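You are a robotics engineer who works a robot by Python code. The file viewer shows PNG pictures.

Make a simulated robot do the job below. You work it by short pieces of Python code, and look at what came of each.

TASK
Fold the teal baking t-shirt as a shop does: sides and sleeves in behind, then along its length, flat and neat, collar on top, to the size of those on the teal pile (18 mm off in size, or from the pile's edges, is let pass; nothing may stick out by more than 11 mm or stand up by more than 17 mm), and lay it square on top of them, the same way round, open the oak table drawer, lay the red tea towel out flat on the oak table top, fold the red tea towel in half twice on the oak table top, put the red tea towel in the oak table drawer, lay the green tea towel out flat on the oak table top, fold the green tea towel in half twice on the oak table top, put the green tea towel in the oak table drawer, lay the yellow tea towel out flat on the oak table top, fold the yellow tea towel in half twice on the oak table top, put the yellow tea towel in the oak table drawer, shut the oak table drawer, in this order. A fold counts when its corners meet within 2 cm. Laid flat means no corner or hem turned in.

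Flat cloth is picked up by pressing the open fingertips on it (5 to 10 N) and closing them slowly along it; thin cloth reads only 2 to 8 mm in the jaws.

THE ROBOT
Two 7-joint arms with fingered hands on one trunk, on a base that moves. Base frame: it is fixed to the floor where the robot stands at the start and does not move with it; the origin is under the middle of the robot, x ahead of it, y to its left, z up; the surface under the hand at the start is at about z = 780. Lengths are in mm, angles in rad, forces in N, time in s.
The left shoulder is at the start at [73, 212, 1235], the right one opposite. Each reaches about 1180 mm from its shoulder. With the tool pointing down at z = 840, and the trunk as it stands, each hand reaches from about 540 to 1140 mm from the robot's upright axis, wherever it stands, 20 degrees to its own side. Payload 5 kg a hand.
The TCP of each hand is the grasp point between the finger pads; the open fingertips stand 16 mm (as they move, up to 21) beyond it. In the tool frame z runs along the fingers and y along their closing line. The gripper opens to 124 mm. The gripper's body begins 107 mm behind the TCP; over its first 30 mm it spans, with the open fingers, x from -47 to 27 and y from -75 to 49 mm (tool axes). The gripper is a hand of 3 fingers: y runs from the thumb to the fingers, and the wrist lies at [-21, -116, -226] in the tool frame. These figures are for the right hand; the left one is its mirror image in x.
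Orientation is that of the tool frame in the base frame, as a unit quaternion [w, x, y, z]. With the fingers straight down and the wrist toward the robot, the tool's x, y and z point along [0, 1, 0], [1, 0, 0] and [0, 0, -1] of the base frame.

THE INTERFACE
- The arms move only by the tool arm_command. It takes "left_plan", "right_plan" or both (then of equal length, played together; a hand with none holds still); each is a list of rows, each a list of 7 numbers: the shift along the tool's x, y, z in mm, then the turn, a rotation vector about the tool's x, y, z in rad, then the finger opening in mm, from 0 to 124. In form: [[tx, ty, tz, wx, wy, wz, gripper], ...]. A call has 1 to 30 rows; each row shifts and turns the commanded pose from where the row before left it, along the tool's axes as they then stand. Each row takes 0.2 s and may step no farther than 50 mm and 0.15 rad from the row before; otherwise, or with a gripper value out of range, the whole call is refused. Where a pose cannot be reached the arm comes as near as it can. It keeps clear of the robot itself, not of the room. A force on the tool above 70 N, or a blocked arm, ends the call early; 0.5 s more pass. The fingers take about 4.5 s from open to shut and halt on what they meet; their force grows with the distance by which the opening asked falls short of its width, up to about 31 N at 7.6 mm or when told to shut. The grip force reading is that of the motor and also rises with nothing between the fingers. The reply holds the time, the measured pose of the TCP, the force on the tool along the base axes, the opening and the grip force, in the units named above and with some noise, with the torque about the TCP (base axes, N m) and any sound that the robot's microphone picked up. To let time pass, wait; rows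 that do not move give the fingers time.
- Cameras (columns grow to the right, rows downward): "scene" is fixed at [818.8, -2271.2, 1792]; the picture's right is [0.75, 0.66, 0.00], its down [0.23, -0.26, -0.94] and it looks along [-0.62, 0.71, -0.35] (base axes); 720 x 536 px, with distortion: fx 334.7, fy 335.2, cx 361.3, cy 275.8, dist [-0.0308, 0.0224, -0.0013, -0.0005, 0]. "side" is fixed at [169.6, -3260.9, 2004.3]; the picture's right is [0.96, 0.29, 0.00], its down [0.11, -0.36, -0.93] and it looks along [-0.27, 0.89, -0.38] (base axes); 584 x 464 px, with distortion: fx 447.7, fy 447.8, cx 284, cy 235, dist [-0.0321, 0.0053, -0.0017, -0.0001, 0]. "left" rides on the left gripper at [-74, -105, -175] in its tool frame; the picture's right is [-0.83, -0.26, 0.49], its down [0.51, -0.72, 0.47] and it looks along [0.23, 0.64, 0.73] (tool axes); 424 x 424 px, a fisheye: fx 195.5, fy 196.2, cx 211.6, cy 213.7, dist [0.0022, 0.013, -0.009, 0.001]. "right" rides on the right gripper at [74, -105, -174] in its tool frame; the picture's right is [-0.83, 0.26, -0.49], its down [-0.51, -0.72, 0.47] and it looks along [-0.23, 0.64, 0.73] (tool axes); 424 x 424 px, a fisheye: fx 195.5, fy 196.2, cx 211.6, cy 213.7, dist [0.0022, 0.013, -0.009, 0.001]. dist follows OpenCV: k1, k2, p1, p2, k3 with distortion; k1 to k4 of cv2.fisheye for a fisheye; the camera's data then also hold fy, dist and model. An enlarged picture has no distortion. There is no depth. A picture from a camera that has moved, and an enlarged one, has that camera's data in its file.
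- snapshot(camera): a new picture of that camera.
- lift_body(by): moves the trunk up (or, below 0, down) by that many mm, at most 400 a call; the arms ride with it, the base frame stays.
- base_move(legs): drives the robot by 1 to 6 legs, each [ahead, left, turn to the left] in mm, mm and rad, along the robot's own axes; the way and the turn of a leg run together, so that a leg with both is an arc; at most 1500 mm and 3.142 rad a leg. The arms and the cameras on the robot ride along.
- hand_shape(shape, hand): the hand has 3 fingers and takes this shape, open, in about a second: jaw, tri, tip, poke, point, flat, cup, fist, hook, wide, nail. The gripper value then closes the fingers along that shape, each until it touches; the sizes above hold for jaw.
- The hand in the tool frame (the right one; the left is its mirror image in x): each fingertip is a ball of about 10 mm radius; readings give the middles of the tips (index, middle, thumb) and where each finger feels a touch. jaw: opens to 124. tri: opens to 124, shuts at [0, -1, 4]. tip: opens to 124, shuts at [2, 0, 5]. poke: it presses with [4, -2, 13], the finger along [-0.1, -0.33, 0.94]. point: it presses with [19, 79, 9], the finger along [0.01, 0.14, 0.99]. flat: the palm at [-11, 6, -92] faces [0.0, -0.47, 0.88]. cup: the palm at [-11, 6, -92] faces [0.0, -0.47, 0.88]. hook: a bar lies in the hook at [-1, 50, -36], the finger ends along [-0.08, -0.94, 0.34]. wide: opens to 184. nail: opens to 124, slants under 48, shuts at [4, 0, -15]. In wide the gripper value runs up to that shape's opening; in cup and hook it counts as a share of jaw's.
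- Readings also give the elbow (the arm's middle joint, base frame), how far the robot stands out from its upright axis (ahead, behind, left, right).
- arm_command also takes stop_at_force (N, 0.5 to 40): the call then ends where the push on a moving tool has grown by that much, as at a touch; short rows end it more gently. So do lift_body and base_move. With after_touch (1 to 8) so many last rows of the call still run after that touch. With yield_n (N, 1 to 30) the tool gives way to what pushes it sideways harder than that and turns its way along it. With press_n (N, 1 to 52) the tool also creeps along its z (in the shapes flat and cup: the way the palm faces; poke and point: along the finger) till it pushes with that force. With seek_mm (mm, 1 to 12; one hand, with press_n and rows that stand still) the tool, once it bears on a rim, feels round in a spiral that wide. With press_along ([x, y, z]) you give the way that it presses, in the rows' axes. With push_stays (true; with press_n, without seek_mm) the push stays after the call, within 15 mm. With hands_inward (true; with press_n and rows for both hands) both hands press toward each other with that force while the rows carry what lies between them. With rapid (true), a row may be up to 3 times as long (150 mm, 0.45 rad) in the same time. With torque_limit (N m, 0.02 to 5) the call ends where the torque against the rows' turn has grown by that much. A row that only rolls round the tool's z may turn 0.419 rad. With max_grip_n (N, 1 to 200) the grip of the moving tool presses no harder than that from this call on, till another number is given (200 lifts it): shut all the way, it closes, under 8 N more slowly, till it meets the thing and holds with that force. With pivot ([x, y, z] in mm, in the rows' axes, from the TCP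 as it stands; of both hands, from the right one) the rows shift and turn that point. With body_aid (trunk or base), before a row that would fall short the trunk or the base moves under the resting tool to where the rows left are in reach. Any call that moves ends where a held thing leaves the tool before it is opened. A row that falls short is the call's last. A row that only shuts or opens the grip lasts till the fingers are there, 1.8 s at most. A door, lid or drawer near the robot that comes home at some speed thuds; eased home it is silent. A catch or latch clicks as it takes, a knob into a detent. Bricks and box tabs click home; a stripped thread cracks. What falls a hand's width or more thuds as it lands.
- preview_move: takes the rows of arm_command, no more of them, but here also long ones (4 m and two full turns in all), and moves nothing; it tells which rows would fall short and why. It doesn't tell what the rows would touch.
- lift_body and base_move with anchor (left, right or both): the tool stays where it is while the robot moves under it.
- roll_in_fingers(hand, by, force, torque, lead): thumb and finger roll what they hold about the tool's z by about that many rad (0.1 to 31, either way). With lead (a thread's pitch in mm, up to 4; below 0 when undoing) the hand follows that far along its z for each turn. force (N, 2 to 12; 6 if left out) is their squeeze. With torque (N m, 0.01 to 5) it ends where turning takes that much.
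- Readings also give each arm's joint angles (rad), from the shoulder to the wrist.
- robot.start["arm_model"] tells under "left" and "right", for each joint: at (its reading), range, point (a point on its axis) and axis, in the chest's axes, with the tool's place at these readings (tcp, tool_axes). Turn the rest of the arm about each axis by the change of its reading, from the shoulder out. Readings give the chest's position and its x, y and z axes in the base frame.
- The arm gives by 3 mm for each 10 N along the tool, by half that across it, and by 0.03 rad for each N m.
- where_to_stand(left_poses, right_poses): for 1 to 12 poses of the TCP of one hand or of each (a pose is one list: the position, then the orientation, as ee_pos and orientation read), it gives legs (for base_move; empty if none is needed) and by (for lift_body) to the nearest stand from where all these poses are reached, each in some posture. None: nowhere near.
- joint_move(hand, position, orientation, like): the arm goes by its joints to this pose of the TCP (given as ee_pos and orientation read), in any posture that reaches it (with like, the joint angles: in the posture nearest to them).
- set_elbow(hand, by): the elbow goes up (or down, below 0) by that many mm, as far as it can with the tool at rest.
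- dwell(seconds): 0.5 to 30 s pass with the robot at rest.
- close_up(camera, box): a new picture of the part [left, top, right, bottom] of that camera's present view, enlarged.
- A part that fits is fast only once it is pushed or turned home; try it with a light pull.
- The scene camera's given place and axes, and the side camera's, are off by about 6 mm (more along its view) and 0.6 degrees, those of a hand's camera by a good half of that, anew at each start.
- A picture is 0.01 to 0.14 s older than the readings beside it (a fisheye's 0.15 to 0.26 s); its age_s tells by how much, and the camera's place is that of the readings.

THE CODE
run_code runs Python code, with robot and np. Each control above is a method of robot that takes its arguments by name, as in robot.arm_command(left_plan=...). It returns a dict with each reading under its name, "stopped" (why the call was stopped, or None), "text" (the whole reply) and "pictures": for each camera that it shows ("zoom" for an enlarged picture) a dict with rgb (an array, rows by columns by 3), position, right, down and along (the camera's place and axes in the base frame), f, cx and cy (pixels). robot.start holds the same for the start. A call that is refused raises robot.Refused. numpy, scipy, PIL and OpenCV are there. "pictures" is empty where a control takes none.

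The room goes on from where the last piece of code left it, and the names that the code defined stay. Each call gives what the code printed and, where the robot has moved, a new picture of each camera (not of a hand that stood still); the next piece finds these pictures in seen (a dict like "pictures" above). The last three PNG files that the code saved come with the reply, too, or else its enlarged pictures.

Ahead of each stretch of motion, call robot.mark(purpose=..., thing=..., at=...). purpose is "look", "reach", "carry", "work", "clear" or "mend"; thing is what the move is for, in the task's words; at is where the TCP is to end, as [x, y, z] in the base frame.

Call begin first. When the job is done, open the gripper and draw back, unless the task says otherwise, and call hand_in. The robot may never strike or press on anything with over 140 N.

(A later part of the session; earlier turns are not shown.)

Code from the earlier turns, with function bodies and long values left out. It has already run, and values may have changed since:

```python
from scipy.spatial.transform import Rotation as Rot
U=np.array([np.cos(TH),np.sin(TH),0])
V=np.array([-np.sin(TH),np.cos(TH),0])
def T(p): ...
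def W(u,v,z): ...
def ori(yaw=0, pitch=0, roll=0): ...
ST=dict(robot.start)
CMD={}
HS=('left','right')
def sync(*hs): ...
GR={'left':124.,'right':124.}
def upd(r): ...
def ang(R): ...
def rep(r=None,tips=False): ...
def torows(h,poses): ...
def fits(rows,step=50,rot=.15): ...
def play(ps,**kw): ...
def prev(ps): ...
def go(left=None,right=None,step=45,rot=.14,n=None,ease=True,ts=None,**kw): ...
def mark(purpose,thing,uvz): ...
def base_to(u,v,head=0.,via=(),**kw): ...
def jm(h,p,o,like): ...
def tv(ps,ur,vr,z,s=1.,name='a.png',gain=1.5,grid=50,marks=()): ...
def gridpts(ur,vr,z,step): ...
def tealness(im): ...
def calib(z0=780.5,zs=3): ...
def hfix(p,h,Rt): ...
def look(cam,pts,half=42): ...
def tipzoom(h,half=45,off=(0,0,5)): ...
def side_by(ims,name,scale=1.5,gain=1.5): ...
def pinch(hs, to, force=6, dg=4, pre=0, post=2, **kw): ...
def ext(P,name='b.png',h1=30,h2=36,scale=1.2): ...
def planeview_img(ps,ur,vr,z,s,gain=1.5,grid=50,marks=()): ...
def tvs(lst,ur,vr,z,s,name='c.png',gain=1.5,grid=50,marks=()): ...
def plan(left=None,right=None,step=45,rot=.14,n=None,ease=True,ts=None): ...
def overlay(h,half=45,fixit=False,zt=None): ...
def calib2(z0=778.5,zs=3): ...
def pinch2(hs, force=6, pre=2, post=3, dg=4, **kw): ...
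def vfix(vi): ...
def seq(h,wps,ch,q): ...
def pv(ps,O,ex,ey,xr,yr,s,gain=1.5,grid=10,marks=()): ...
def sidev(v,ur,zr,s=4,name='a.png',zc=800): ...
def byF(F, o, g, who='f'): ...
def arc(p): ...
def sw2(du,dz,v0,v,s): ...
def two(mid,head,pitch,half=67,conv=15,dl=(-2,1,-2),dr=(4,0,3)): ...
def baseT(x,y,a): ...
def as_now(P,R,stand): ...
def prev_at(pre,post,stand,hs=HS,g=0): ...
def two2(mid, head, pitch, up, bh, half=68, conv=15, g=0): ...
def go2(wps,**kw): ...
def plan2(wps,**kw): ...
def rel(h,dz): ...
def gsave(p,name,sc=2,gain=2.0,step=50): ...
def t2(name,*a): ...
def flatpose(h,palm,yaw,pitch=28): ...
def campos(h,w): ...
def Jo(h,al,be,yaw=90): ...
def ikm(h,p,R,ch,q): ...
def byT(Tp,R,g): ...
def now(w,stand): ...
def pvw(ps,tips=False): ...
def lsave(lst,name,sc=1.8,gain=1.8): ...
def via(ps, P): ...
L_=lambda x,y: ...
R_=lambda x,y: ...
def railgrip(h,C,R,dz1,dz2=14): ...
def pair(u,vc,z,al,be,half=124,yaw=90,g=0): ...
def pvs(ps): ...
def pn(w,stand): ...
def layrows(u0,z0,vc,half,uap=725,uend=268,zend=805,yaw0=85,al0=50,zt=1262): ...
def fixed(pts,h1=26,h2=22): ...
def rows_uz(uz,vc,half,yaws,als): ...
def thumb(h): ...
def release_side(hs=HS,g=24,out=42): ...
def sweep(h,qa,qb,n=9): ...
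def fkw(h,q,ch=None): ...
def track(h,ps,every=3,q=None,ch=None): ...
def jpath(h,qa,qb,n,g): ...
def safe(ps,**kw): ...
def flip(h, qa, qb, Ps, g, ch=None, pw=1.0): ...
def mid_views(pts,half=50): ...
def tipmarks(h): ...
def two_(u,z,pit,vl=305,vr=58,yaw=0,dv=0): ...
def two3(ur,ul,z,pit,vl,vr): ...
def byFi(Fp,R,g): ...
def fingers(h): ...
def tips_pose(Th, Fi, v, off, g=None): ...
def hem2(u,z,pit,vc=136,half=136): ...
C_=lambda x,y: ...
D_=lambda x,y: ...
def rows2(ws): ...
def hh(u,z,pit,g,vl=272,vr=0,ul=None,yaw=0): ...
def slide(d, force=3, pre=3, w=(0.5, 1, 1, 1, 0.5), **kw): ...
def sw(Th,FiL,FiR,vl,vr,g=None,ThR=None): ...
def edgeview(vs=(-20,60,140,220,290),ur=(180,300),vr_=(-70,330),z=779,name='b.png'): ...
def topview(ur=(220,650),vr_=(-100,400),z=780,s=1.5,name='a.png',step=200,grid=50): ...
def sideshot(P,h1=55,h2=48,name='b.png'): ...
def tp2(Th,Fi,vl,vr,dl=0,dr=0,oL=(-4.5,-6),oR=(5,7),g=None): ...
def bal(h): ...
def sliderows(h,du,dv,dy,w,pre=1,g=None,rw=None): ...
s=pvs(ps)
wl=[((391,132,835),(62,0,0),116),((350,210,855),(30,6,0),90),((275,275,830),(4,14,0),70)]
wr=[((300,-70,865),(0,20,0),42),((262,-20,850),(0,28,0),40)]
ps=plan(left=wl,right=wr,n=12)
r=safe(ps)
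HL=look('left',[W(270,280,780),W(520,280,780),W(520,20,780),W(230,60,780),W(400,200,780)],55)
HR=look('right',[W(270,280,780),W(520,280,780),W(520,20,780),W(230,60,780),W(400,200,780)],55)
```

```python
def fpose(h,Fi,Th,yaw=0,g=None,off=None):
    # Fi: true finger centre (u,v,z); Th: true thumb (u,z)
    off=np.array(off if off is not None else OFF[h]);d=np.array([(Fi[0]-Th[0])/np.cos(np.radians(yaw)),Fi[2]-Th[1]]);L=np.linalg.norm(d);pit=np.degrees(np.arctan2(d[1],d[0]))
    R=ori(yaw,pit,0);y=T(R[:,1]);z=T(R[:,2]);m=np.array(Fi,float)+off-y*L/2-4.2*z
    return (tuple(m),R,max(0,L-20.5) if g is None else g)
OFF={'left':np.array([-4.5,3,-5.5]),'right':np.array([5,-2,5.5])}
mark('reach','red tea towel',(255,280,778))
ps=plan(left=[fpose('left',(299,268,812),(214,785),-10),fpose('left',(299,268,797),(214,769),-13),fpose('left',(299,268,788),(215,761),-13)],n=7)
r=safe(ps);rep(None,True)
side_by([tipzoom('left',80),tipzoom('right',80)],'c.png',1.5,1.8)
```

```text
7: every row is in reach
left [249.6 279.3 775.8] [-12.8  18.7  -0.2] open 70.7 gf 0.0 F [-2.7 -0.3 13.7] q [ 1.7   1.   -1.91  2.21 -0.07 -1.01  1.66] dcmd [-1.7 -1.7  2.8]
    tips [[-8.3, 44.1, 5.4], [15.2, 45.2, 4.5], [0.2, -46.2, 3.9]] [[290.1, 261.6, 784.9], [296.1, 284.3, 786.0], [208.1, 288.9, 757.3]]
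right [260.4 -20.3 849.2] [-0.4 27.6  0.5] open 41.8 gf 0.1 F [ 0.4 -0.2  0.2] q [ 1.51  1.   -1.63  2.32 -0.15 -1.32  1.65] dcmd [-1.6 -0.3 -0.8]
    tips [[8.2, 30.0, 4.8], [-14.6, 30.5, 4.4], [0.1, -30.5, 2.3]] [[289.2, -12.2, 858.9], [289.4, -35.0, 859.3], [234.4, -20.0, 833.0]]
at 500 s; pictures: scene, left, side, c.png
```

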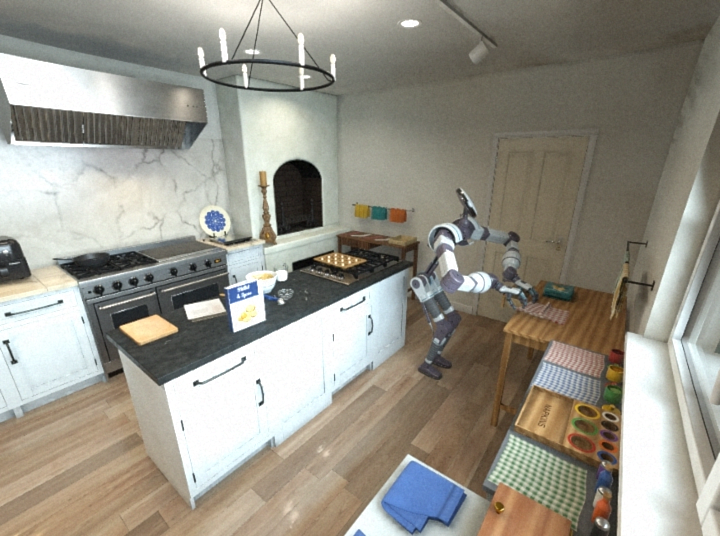

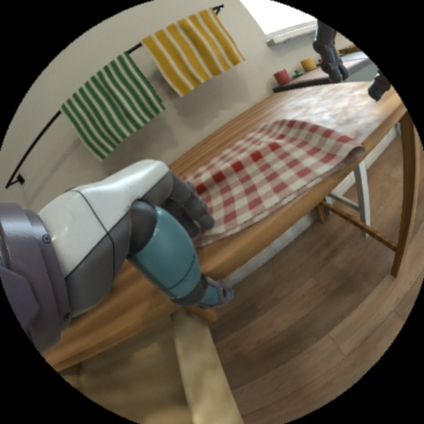

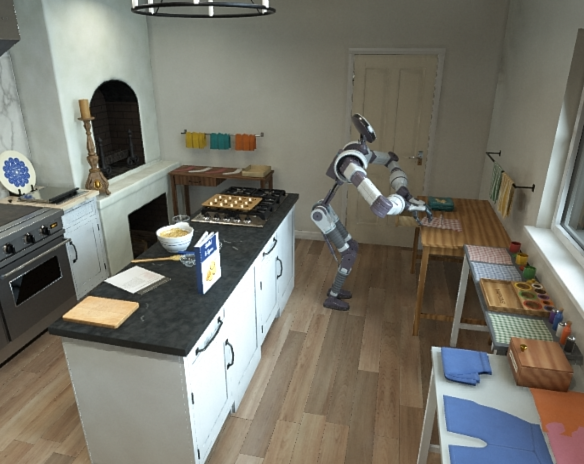

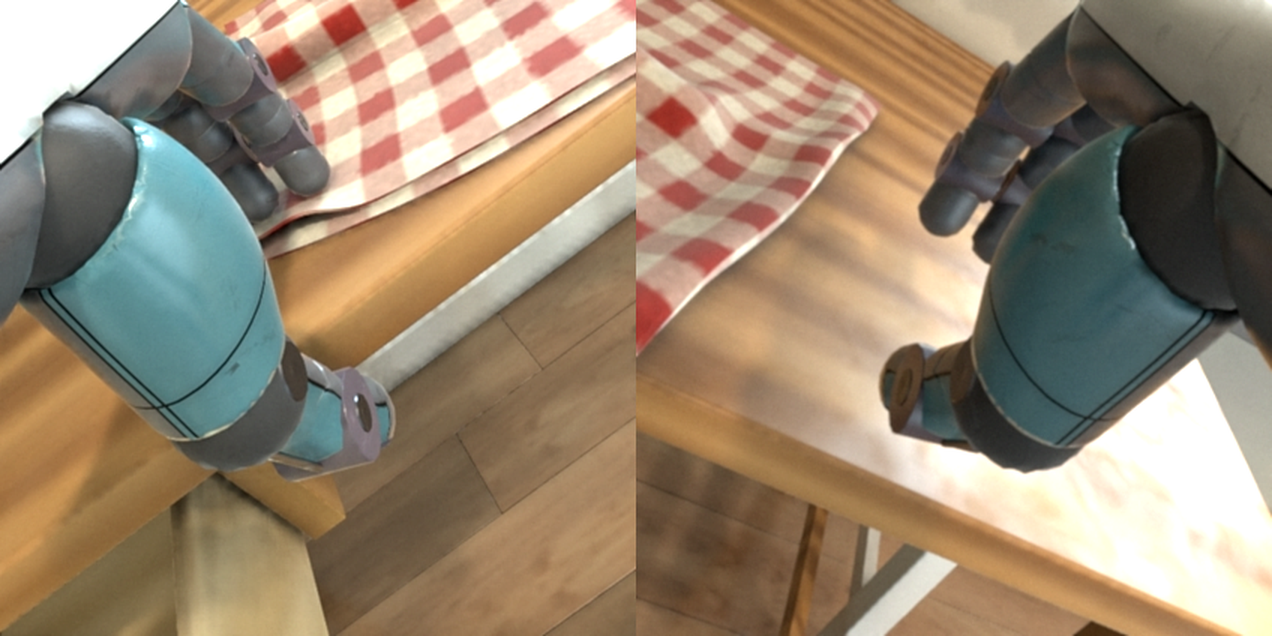

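```python
mark('work','red tea towel',(226,248,776))
ps=plan(left=[fpose('left',(297,267,790),(215,762),-13),fpose('left',(270,256,790),(216,762),-7),fpose('left',(243,243,789.5),(217,762),-1)],n=10,ts=[0,1,5,9],ease=False)
r=safe(ps);rep(None,True)
FX=topview((180,620))
HL=look('left',[W(240,250,780),W(230,60,780),W(400,200,780)],55)
HR=look('right',[W(240,250,780),W(520,280,780),W(520,20,780),W(230,40,780),W(400,200,780)],55)
tvs([HL,HR],(180,620),(-50,380),781,1.6,'b.png',1.8)
side_by([tipzoom('left',80),tipzoom('right',80)],'c.png',1.5,1.8)
```

```text
10: every row is in reach
left [221.7 244.6 771.7] [-0.7 46.4 -0.5] open 33.4 gf 0.0 F [ 0.8 -0.   3.8] q [ 1.41  0.83 -1.92  2.18 -0.77 -1.54  1.92] dcmd [-0.8 -1.7 -1.4]
    tips [[-8.5, 37.9, 4.7], [14.6, 26.4, 6.0], [-0.1, -21.0, 3.7]] [[251.1, 235.7, 795.9], [244.5, 258.8, 786.6], [209.9, 244.6, 753.9]]
right [261.6 -20.5 849.3] [-0.4 27.6  0.5] open 41.8 gf 0.0 F [ 0.4 -0.3  0.2] q [ 1.52  1.   -1.63  2.32 -0.15 -1.32  1.65] dcmd [-0.4 -0.5 -0.7]
    tips [[8.2, 30.0, 4.8], [-14.6, 30.5, 4.4], [0.1, -30.5, 2.3]] [[290.5, -12.5, 859.0], [290.7, -35.3, 859.4], [235.7, -20.2, 833.1]]
at 504 s; pictures: scene, left, side, a.png, b.png, c.png
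```

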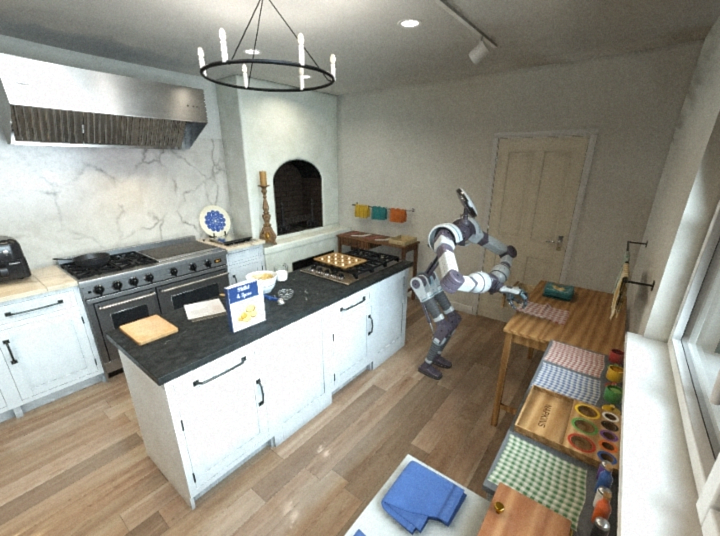

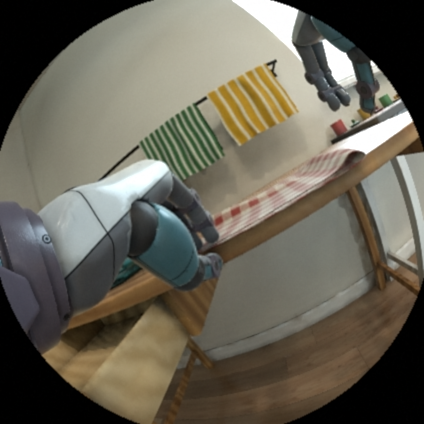

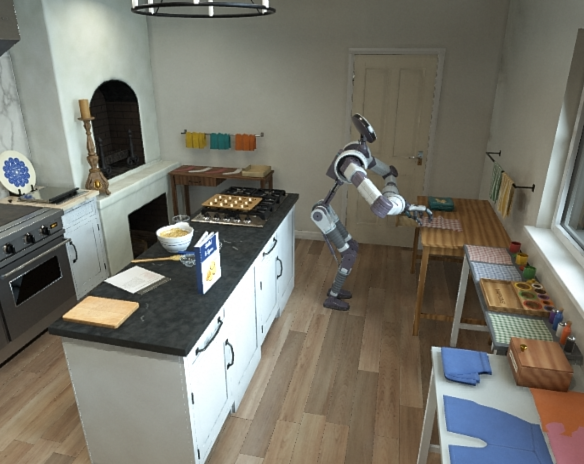

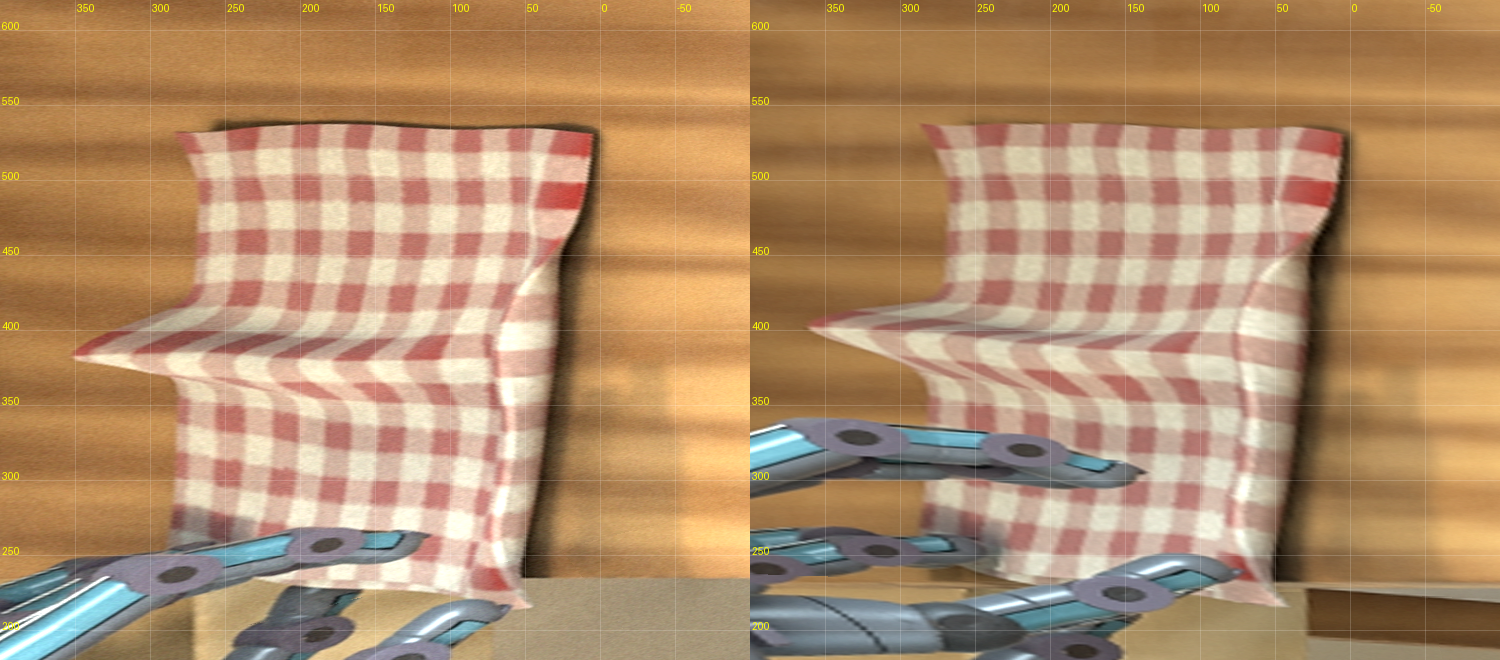

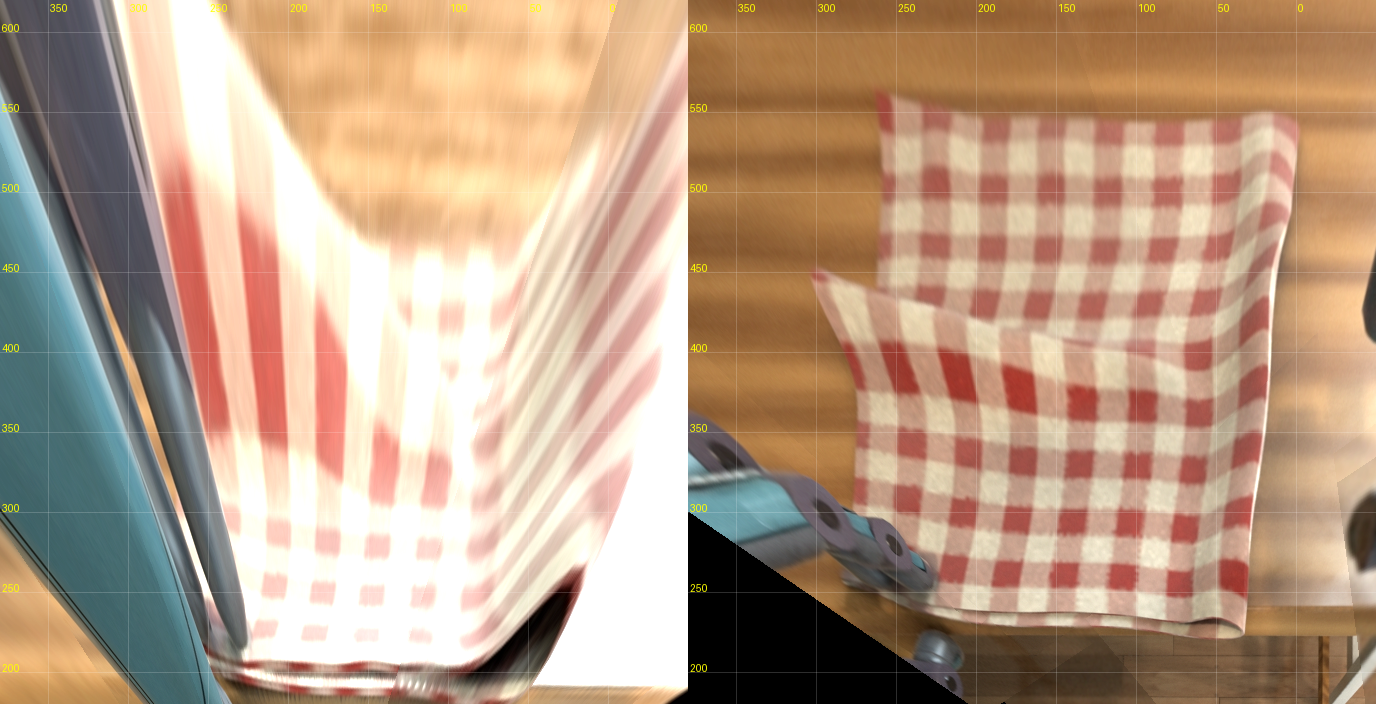

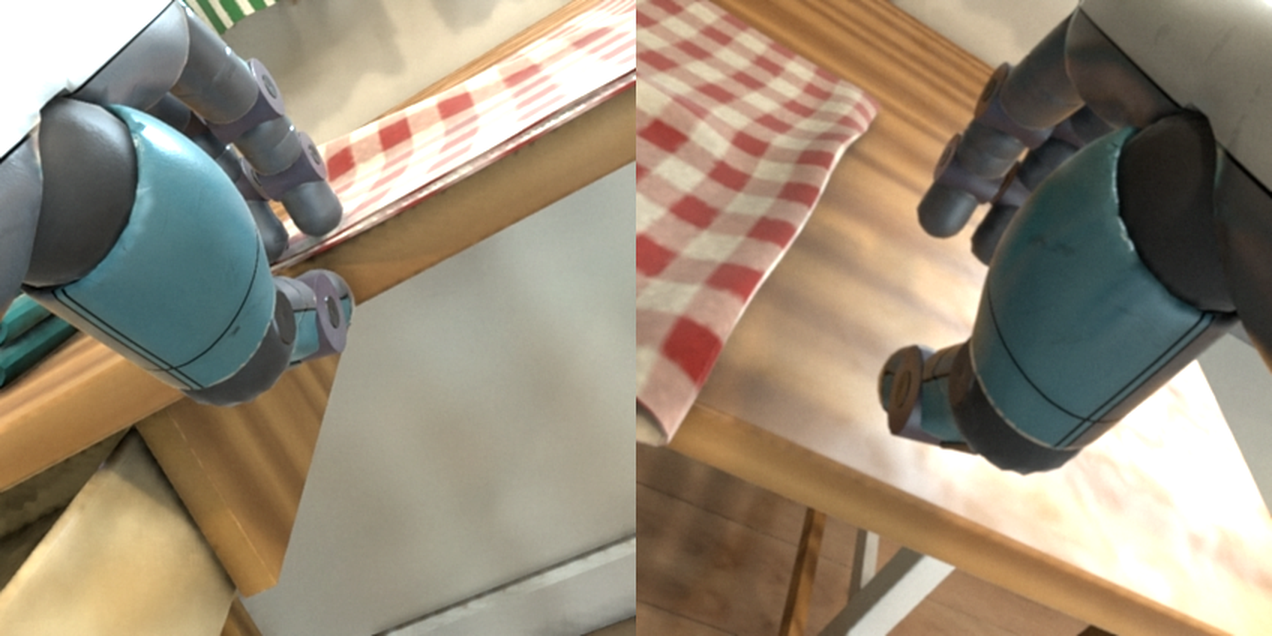

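```python
mark('reach','red tea towel',(238,158,778))
def F2(FL,FR,Th,vl,vr,yaw=6,g=None,dzl=0,dzr=0): return dict(left=fpose('left',(FL[0],vl,FL[1]+dzl),(Th[0],Th[1]+dzl),-yaw,g),right=fpose('right',(FR[0],vr,FR[1]+dzr),(Th[0],Th[1]+dzr),yaw,g))
vl,vr=257,57
wl=[fpose('left',(250,244,801),(213,764),-1),fpose('left',(273,vl,803),(213,764),-6),fpose('left',(273,vl,800),(214,762),-6)]
wr=[fpose('right',(262,20,845),(208,812),3),fpose('right',(253,vr,815),(205,772),6),fpose('right',(253,vr,806),(209,762),6)]
ps=plan(left=wl,right=wr,n=9,ts=[0,2,7,9],step=45)
r=safe(ps);rep(None,True)
side_by([tipzoom('left',80),tipzoom('right',80)],'c.png',1.5,1.8)
edgeview(vs=(30,100,170,240,290))
```

```text
9: every row is in reach
left [235.1 261.8 775. ] [-5.3 32.4 -0.4] open 50.6 gf 0.0 F [ 0.2 -0.2 -0.3] q [ 1.53  0.93 -1.89  2.24 -0.45 -1.29  1.84] dcmd [-1.6 -1.5 -4. ]
    tips [[-8.7, 34.7, 5.2], [15.9, 34.6, 4.9], [1.7, -35.8, 2.8]] [[266.2, 250.1, 789.3], [268.4, 274.6, 789.3], [206.7, 266.1, 753.4]]
right [233.3  52.3 791.7] [ 5.5 44.7  0.7] open 43.4 gf 0.0 F [ 0.3 -0.   0.1] q [ 1.32  0.85 -1.75  2.2  -0.74 -1.37  1.81] dcmd [ 0.2 -0.1 -0.8]
    tips [[9.2, 31.1, 4.6], [-14.8, 31.9, 4.7], [0.1, -30.5, 2.3]] [[257.5, 63.9, 810.4], [260.7, 40.1, 810.7], [213.3, 50.5, 768.6]]
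at 507 s; pictures: scene, right, left, side, c.png, b.png
```

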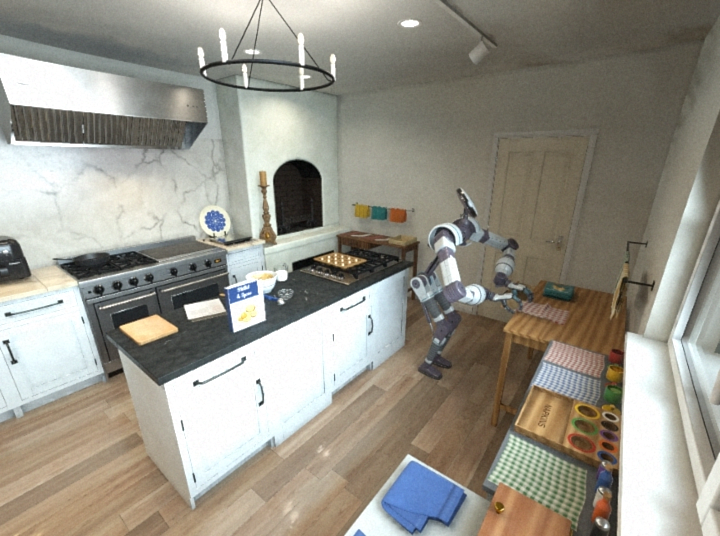

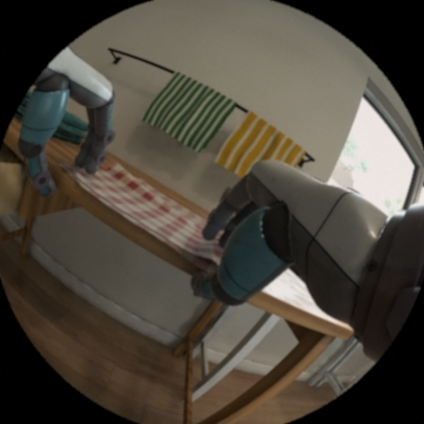

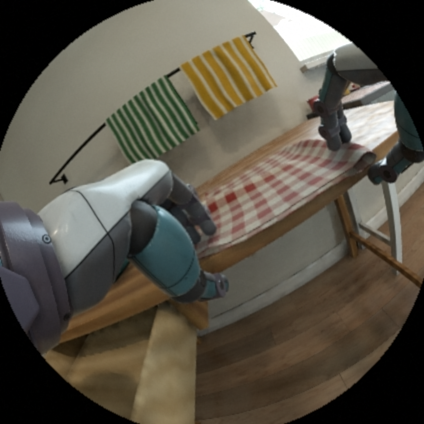

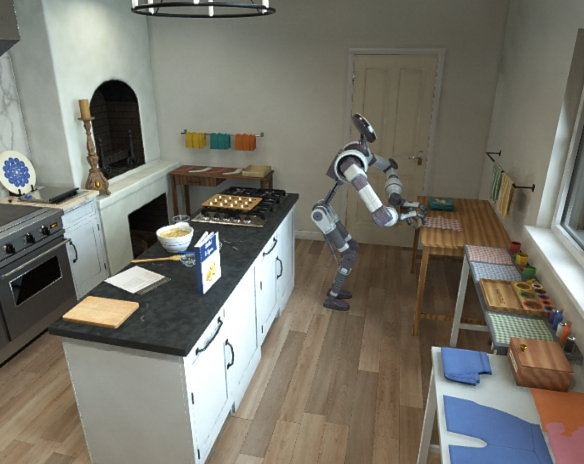

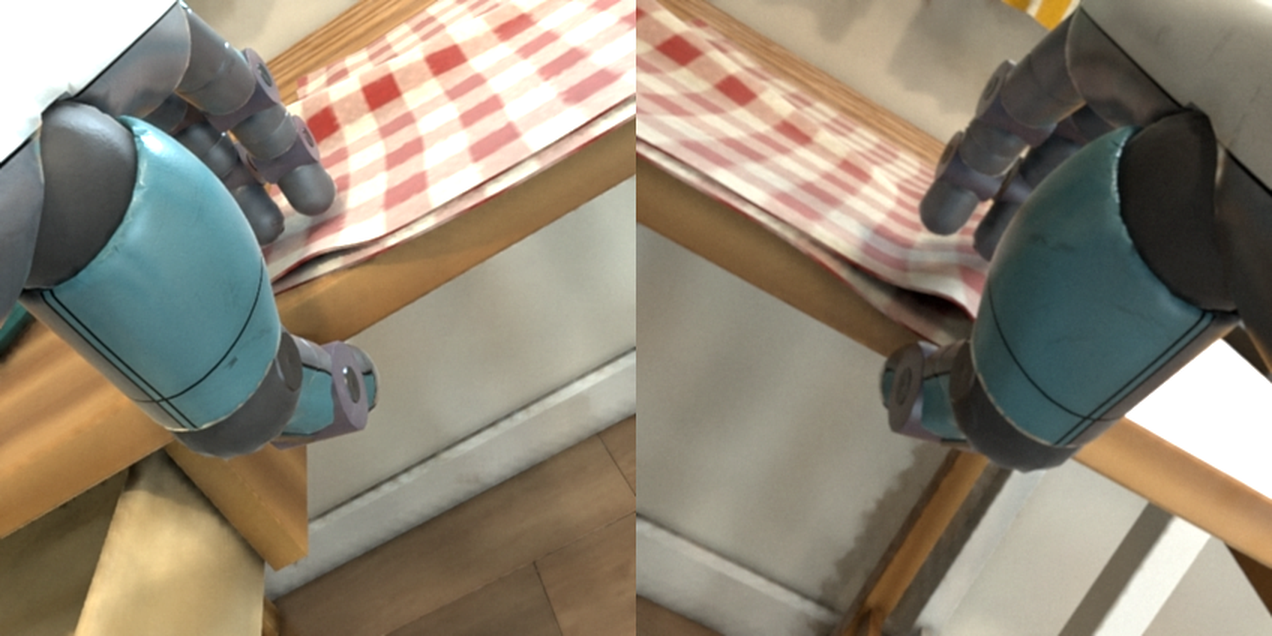

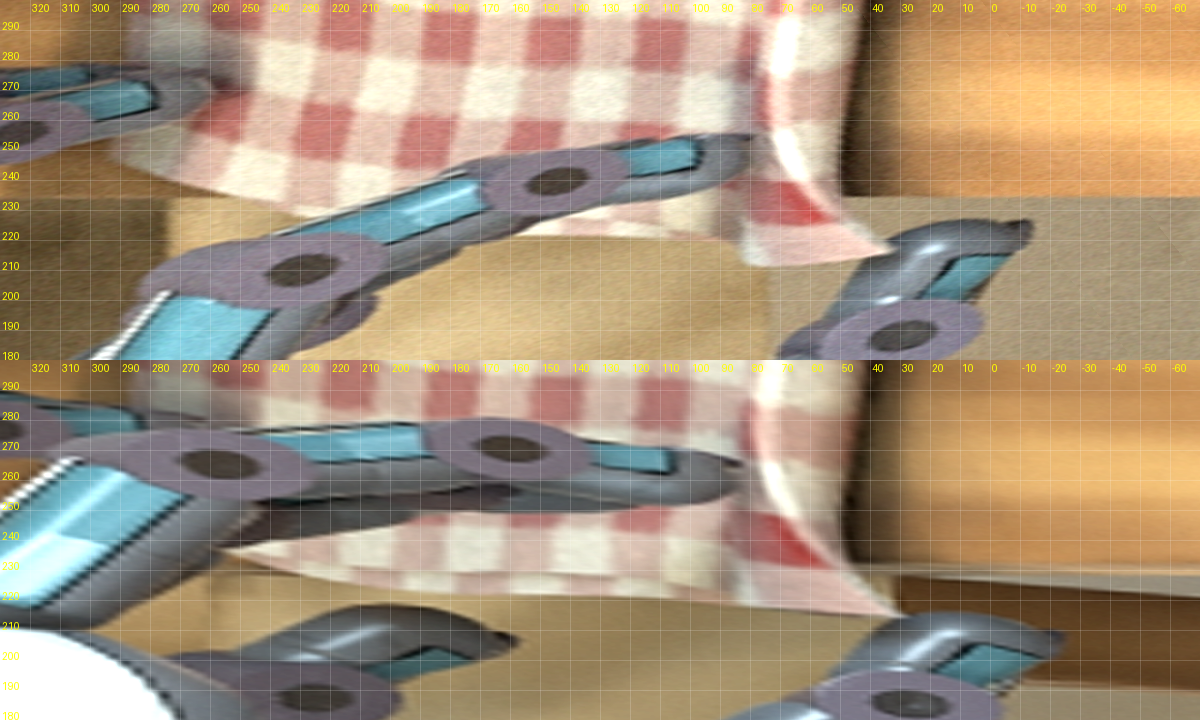

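```python
ps=plan2([F2((269,790),(246,790),(215,760),vl,vr)],n=4,ease=False)
r=safe(ps);rep(None,True)
if all(ST[h+'_contact_force'][2]>1.2 for h in HS):
    ps=plan2([F2((252,790),(241,790),(215.5,761),vl,vr),F2((235,789.5),(235,789.5),(215.5,764),vl,vr)],n=9,ease=False,ts=[0,1,2])
    for h in ps: ps[h].append(ps[h][-1])
    r=safe(ps);rep(None,True)
side_by([tipzoom('left',80),tipzoom('right',80)],'c.png',1.5,1.8)
edgeview(vs=(30,100,170,240,290))
```

```text
4: every row is in reach
left [234.6 261.4 773.9] [-5.4 29.3 -0.6] open 43.4 gf 0.2 F [0.8 0.7 9.1] q [ 1.56  0.94 -1.9   2.24 -0.36 -1.27  1.82] dcmd [-0.9 -1.6  0.7]
    tips [[-8.5, 32.3, 5.2], [15.8, 34.5, 4.8], [0.1, -29.8, 3.3]] [[264.3, 250.0, 785.3], [268.4, 274.1, 786.5], [210.3, 263.8, 756.4]]
right [231.8  53.6 782.9] [ 5.6 43.7  0.6] open 26.6 gf 7.7 F [ 0.5 -0.2  0.2] q [ 1.32  0.84 -1.75  2.19 -0.72 -1.37  1.8 ] dcmd [-0.8  0.6 -0.6]
    tips [[8.1, 20.9, 4.5], [-14.9, 22.3, 3.3], [-0.2, -20.9, 3.1]] [[249.1, 63.5, 794.1], [251.7, 40.6, 795.8], [218.9, 52.2, 766.2]]
at 509 s; pictures: scene, right, left, side, c.png, b.png
```

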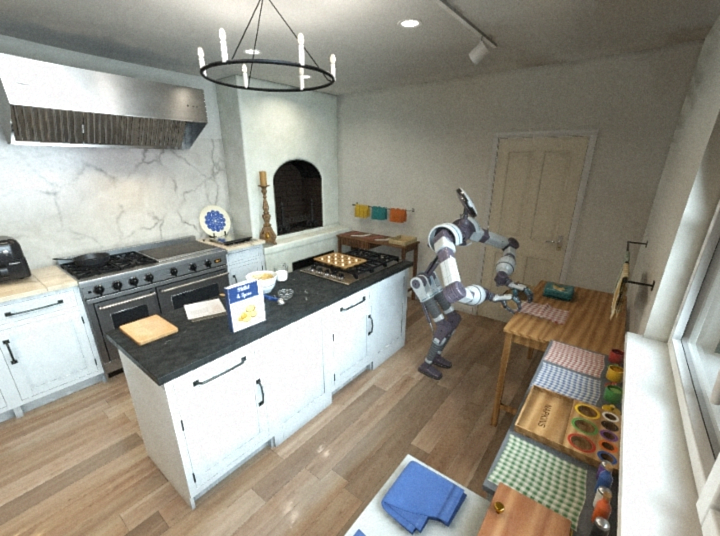

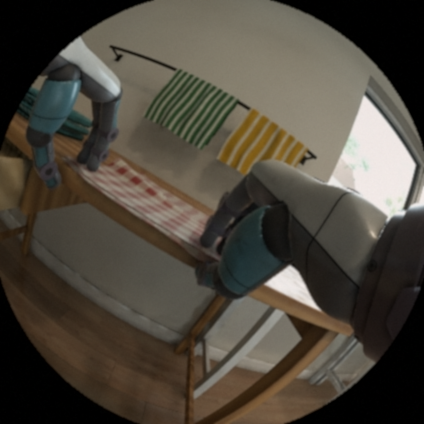

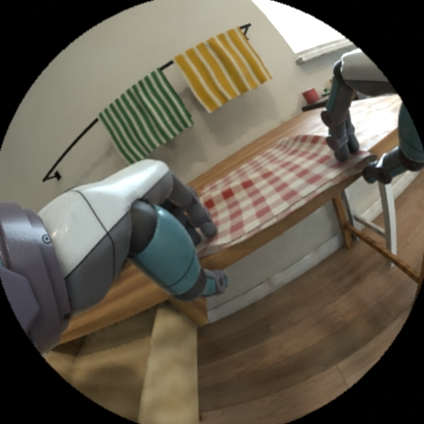

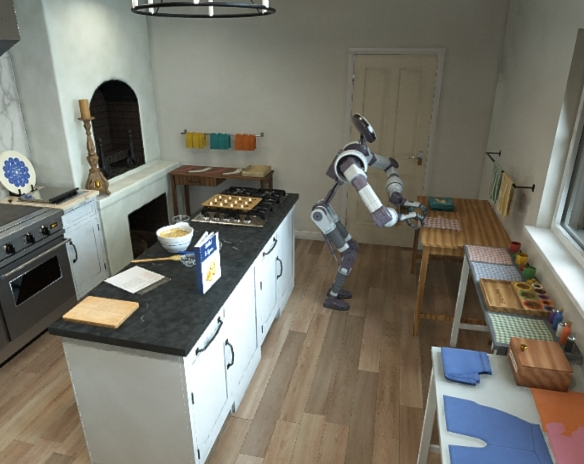

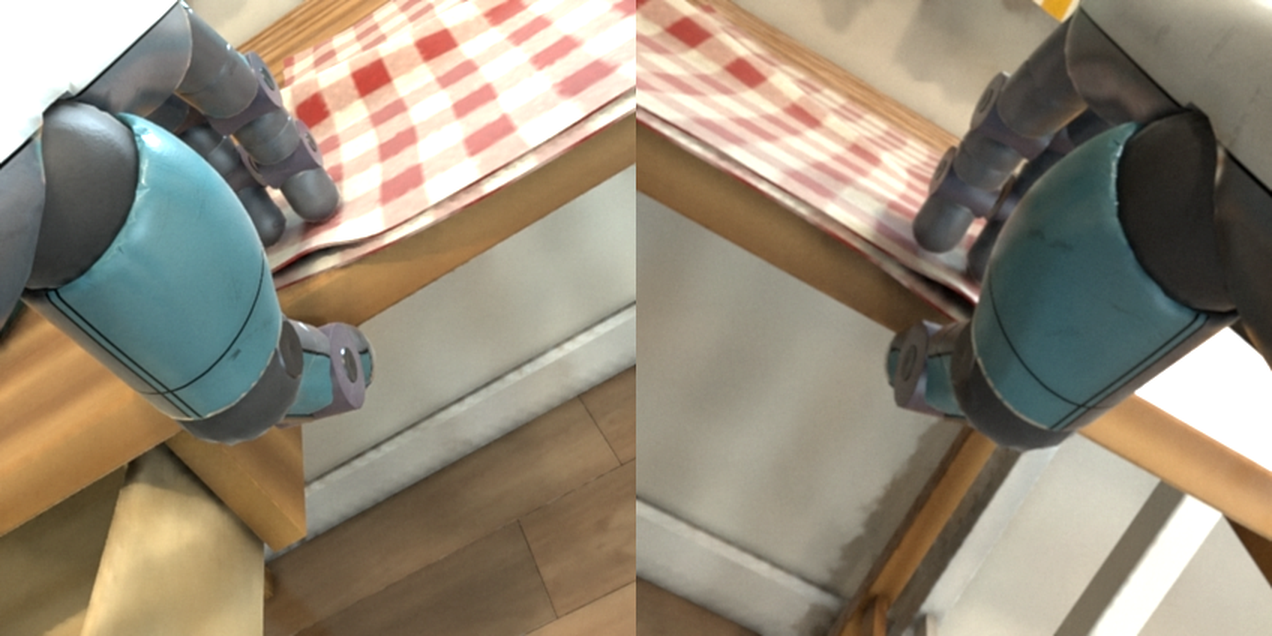

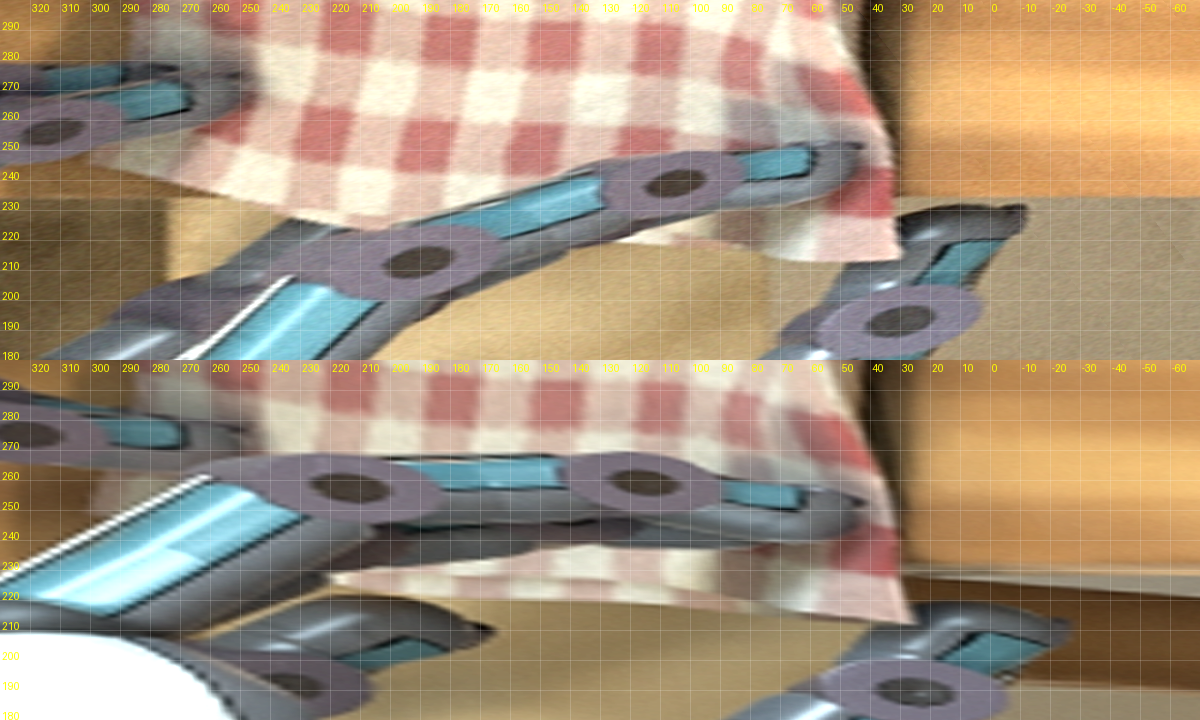

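```python
OFF={'left':np.array([-4.5,3,-4.8]),'right':np.array([5,-2,3.5])}
ps=plan2([F2((266,790),(245,790),(215,760),vl,vr),F2((251,790),(240,790),(215.5,761),vl,vr),F2((235,789.5),(235,789.5),(215.5,764),vl,vr)],n=10,ease=False,ts=[0,1,5,10])
for h in ps: ps[h].append(ps[h][-1])
r=safe(ps);rep(None,True)
side_by([tipzoom('left',80),tipzoom('right',80)],'c.png',1.5,1.8)
edgeview(vs=(30,100,170,240,290))
```

```text
11: every row is in reach
left [216.6 259.9 772.5] [-5.2 52.2 -1.1] open 18.4 gf 0.0 F [1.2 0.4 4. ] q [ 1.4   0.89 -1.96  2.15 -0.96 -1.46  2.01] dcmd [-0.9 -1.5 -2. ]
    tips [[-7.6, 21.2, 5.4], [15.9, 21.9, 5.0], [0.7, -16.9, 3.1]] [[232.9, 250.7, 786.0], [235.5, 274.0, 786.6], [208.8, 261.2, 757.2]]
right [226.5  53.7 783.9] [ 5.8 52.6  0.4] open 10.2 gf 2.5 F [-0.  -0.7  4. ] q [ 1.28  0.83 -1.78  2.14 -0.94 -1.42  1.88] dcmd [-0.4  0.1  1.1]
    tips [[8.4, 15.0, 4.1], [-15.7, 16.2, 5.1], [0.0, -11.2, 2.9]] [[237.9, 63.4, 793.4], [242.0, 39.6, 793.6], [222.1, 53.3, 773.2]]
at 512 s; pictures: scene, right, left, side, c.png, b.png
```

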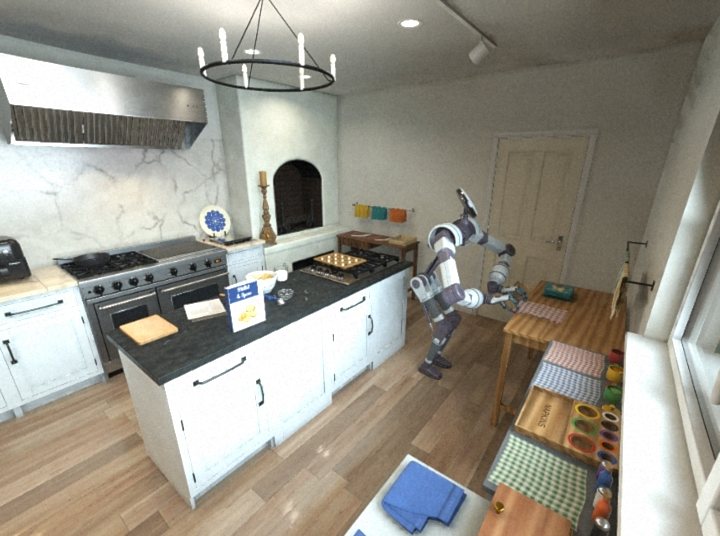

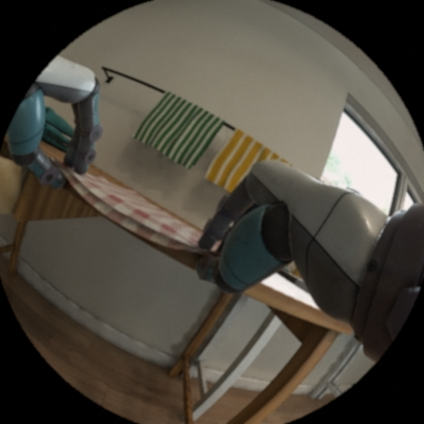

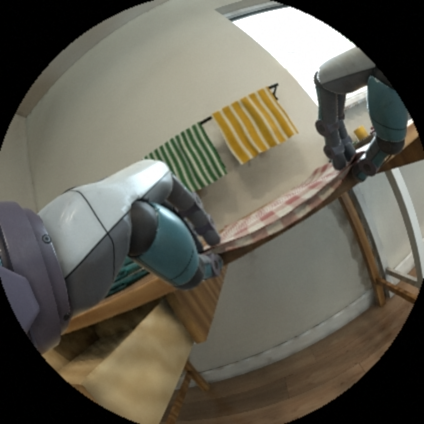

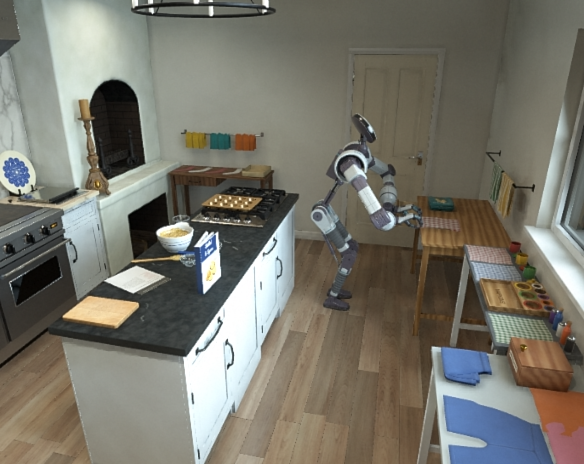

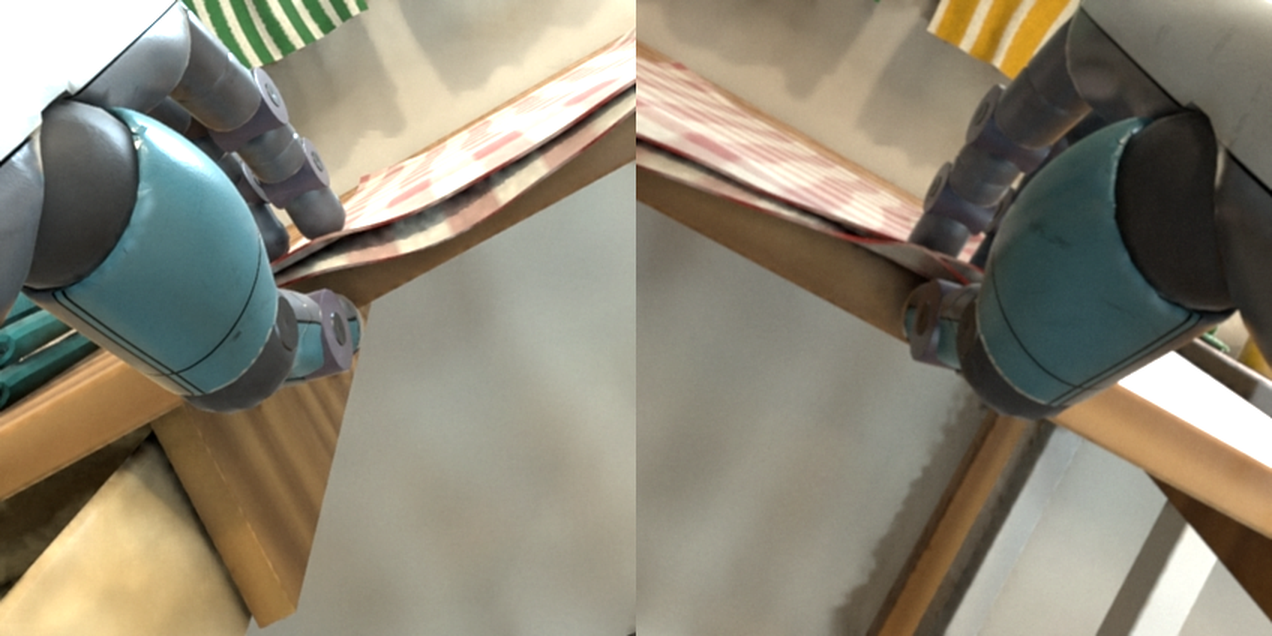

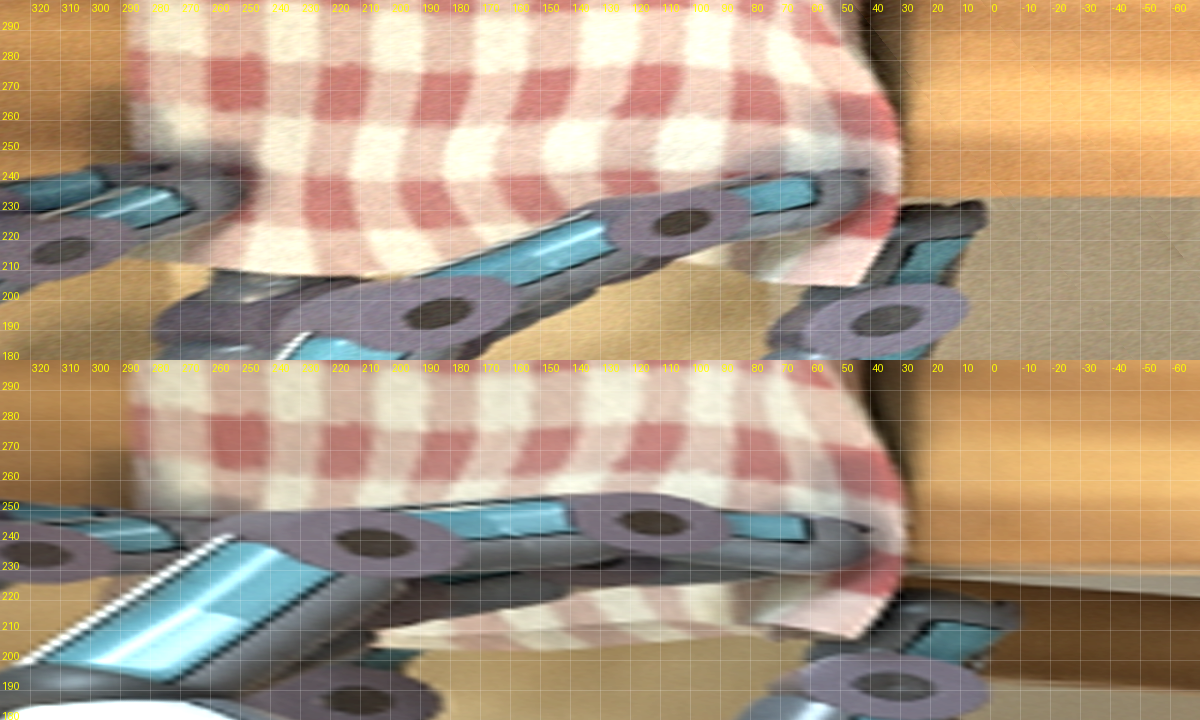

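```python
ps=plan2([F2((229,790),(229,790),(215,769),vl,vr,g=2),F2((225,792),(225,792),(213,774),vl,vr,g=0),F2((224,797),(224,797),(212,779),vl,vr,g=0)],n=7,ease=False,ts=[0,3,5,7])
r=safe(ps,max_grip_n=16);rep(None,True)
side_by([tipzoom('left',60),tipzoom('right',60)],'c.png',1.5,1.8)
edgeview(vs=(30,100,170,240,290))
FX=topview((180,620))
```

```text
7: every row is in reach
left [209.  259.3 782.6] [-4.7 55.9 -1.4] open 9.1 gf 15.8 F [ 0.6 -0.2  1.3] q [ 1.37  0.89 -1.96  2.15 -1.03 -1.5   2.01] dcmd [-1.  -1.7 -2.9]
    tips [[-8.6, 12.9, 4.0], [15.3, 13.0, 3.9], [-1.0, -7.4, 1.6]] [[218.6, 249.8, 791.2], [221.1, 273.6, 791.0], [206.1, 258.5, 775.6]]
right [219.7  53.8 793.3] [ 5.9 56.   0.2] open 3.5 gf 15.9 F [ 0.6 -0.   0.7] q [ 1.27  0.83 -1.8   2.14 -1.02 -1.45  1.89] dcmd [ 0.2 -0.2 -0.5]
    tips [[6.9, 12.3, 5.8], [-15.0, 11.2, 4.0], [-0.6, -7.4, 2.1]] [[230.6, 61.9, 800.3], [230.8, 39.9, 800.3], [217.4, 53.0, 786.0]]
at 514 s; pictures: scene, right, left, side, c.png, b.png, a.png
```

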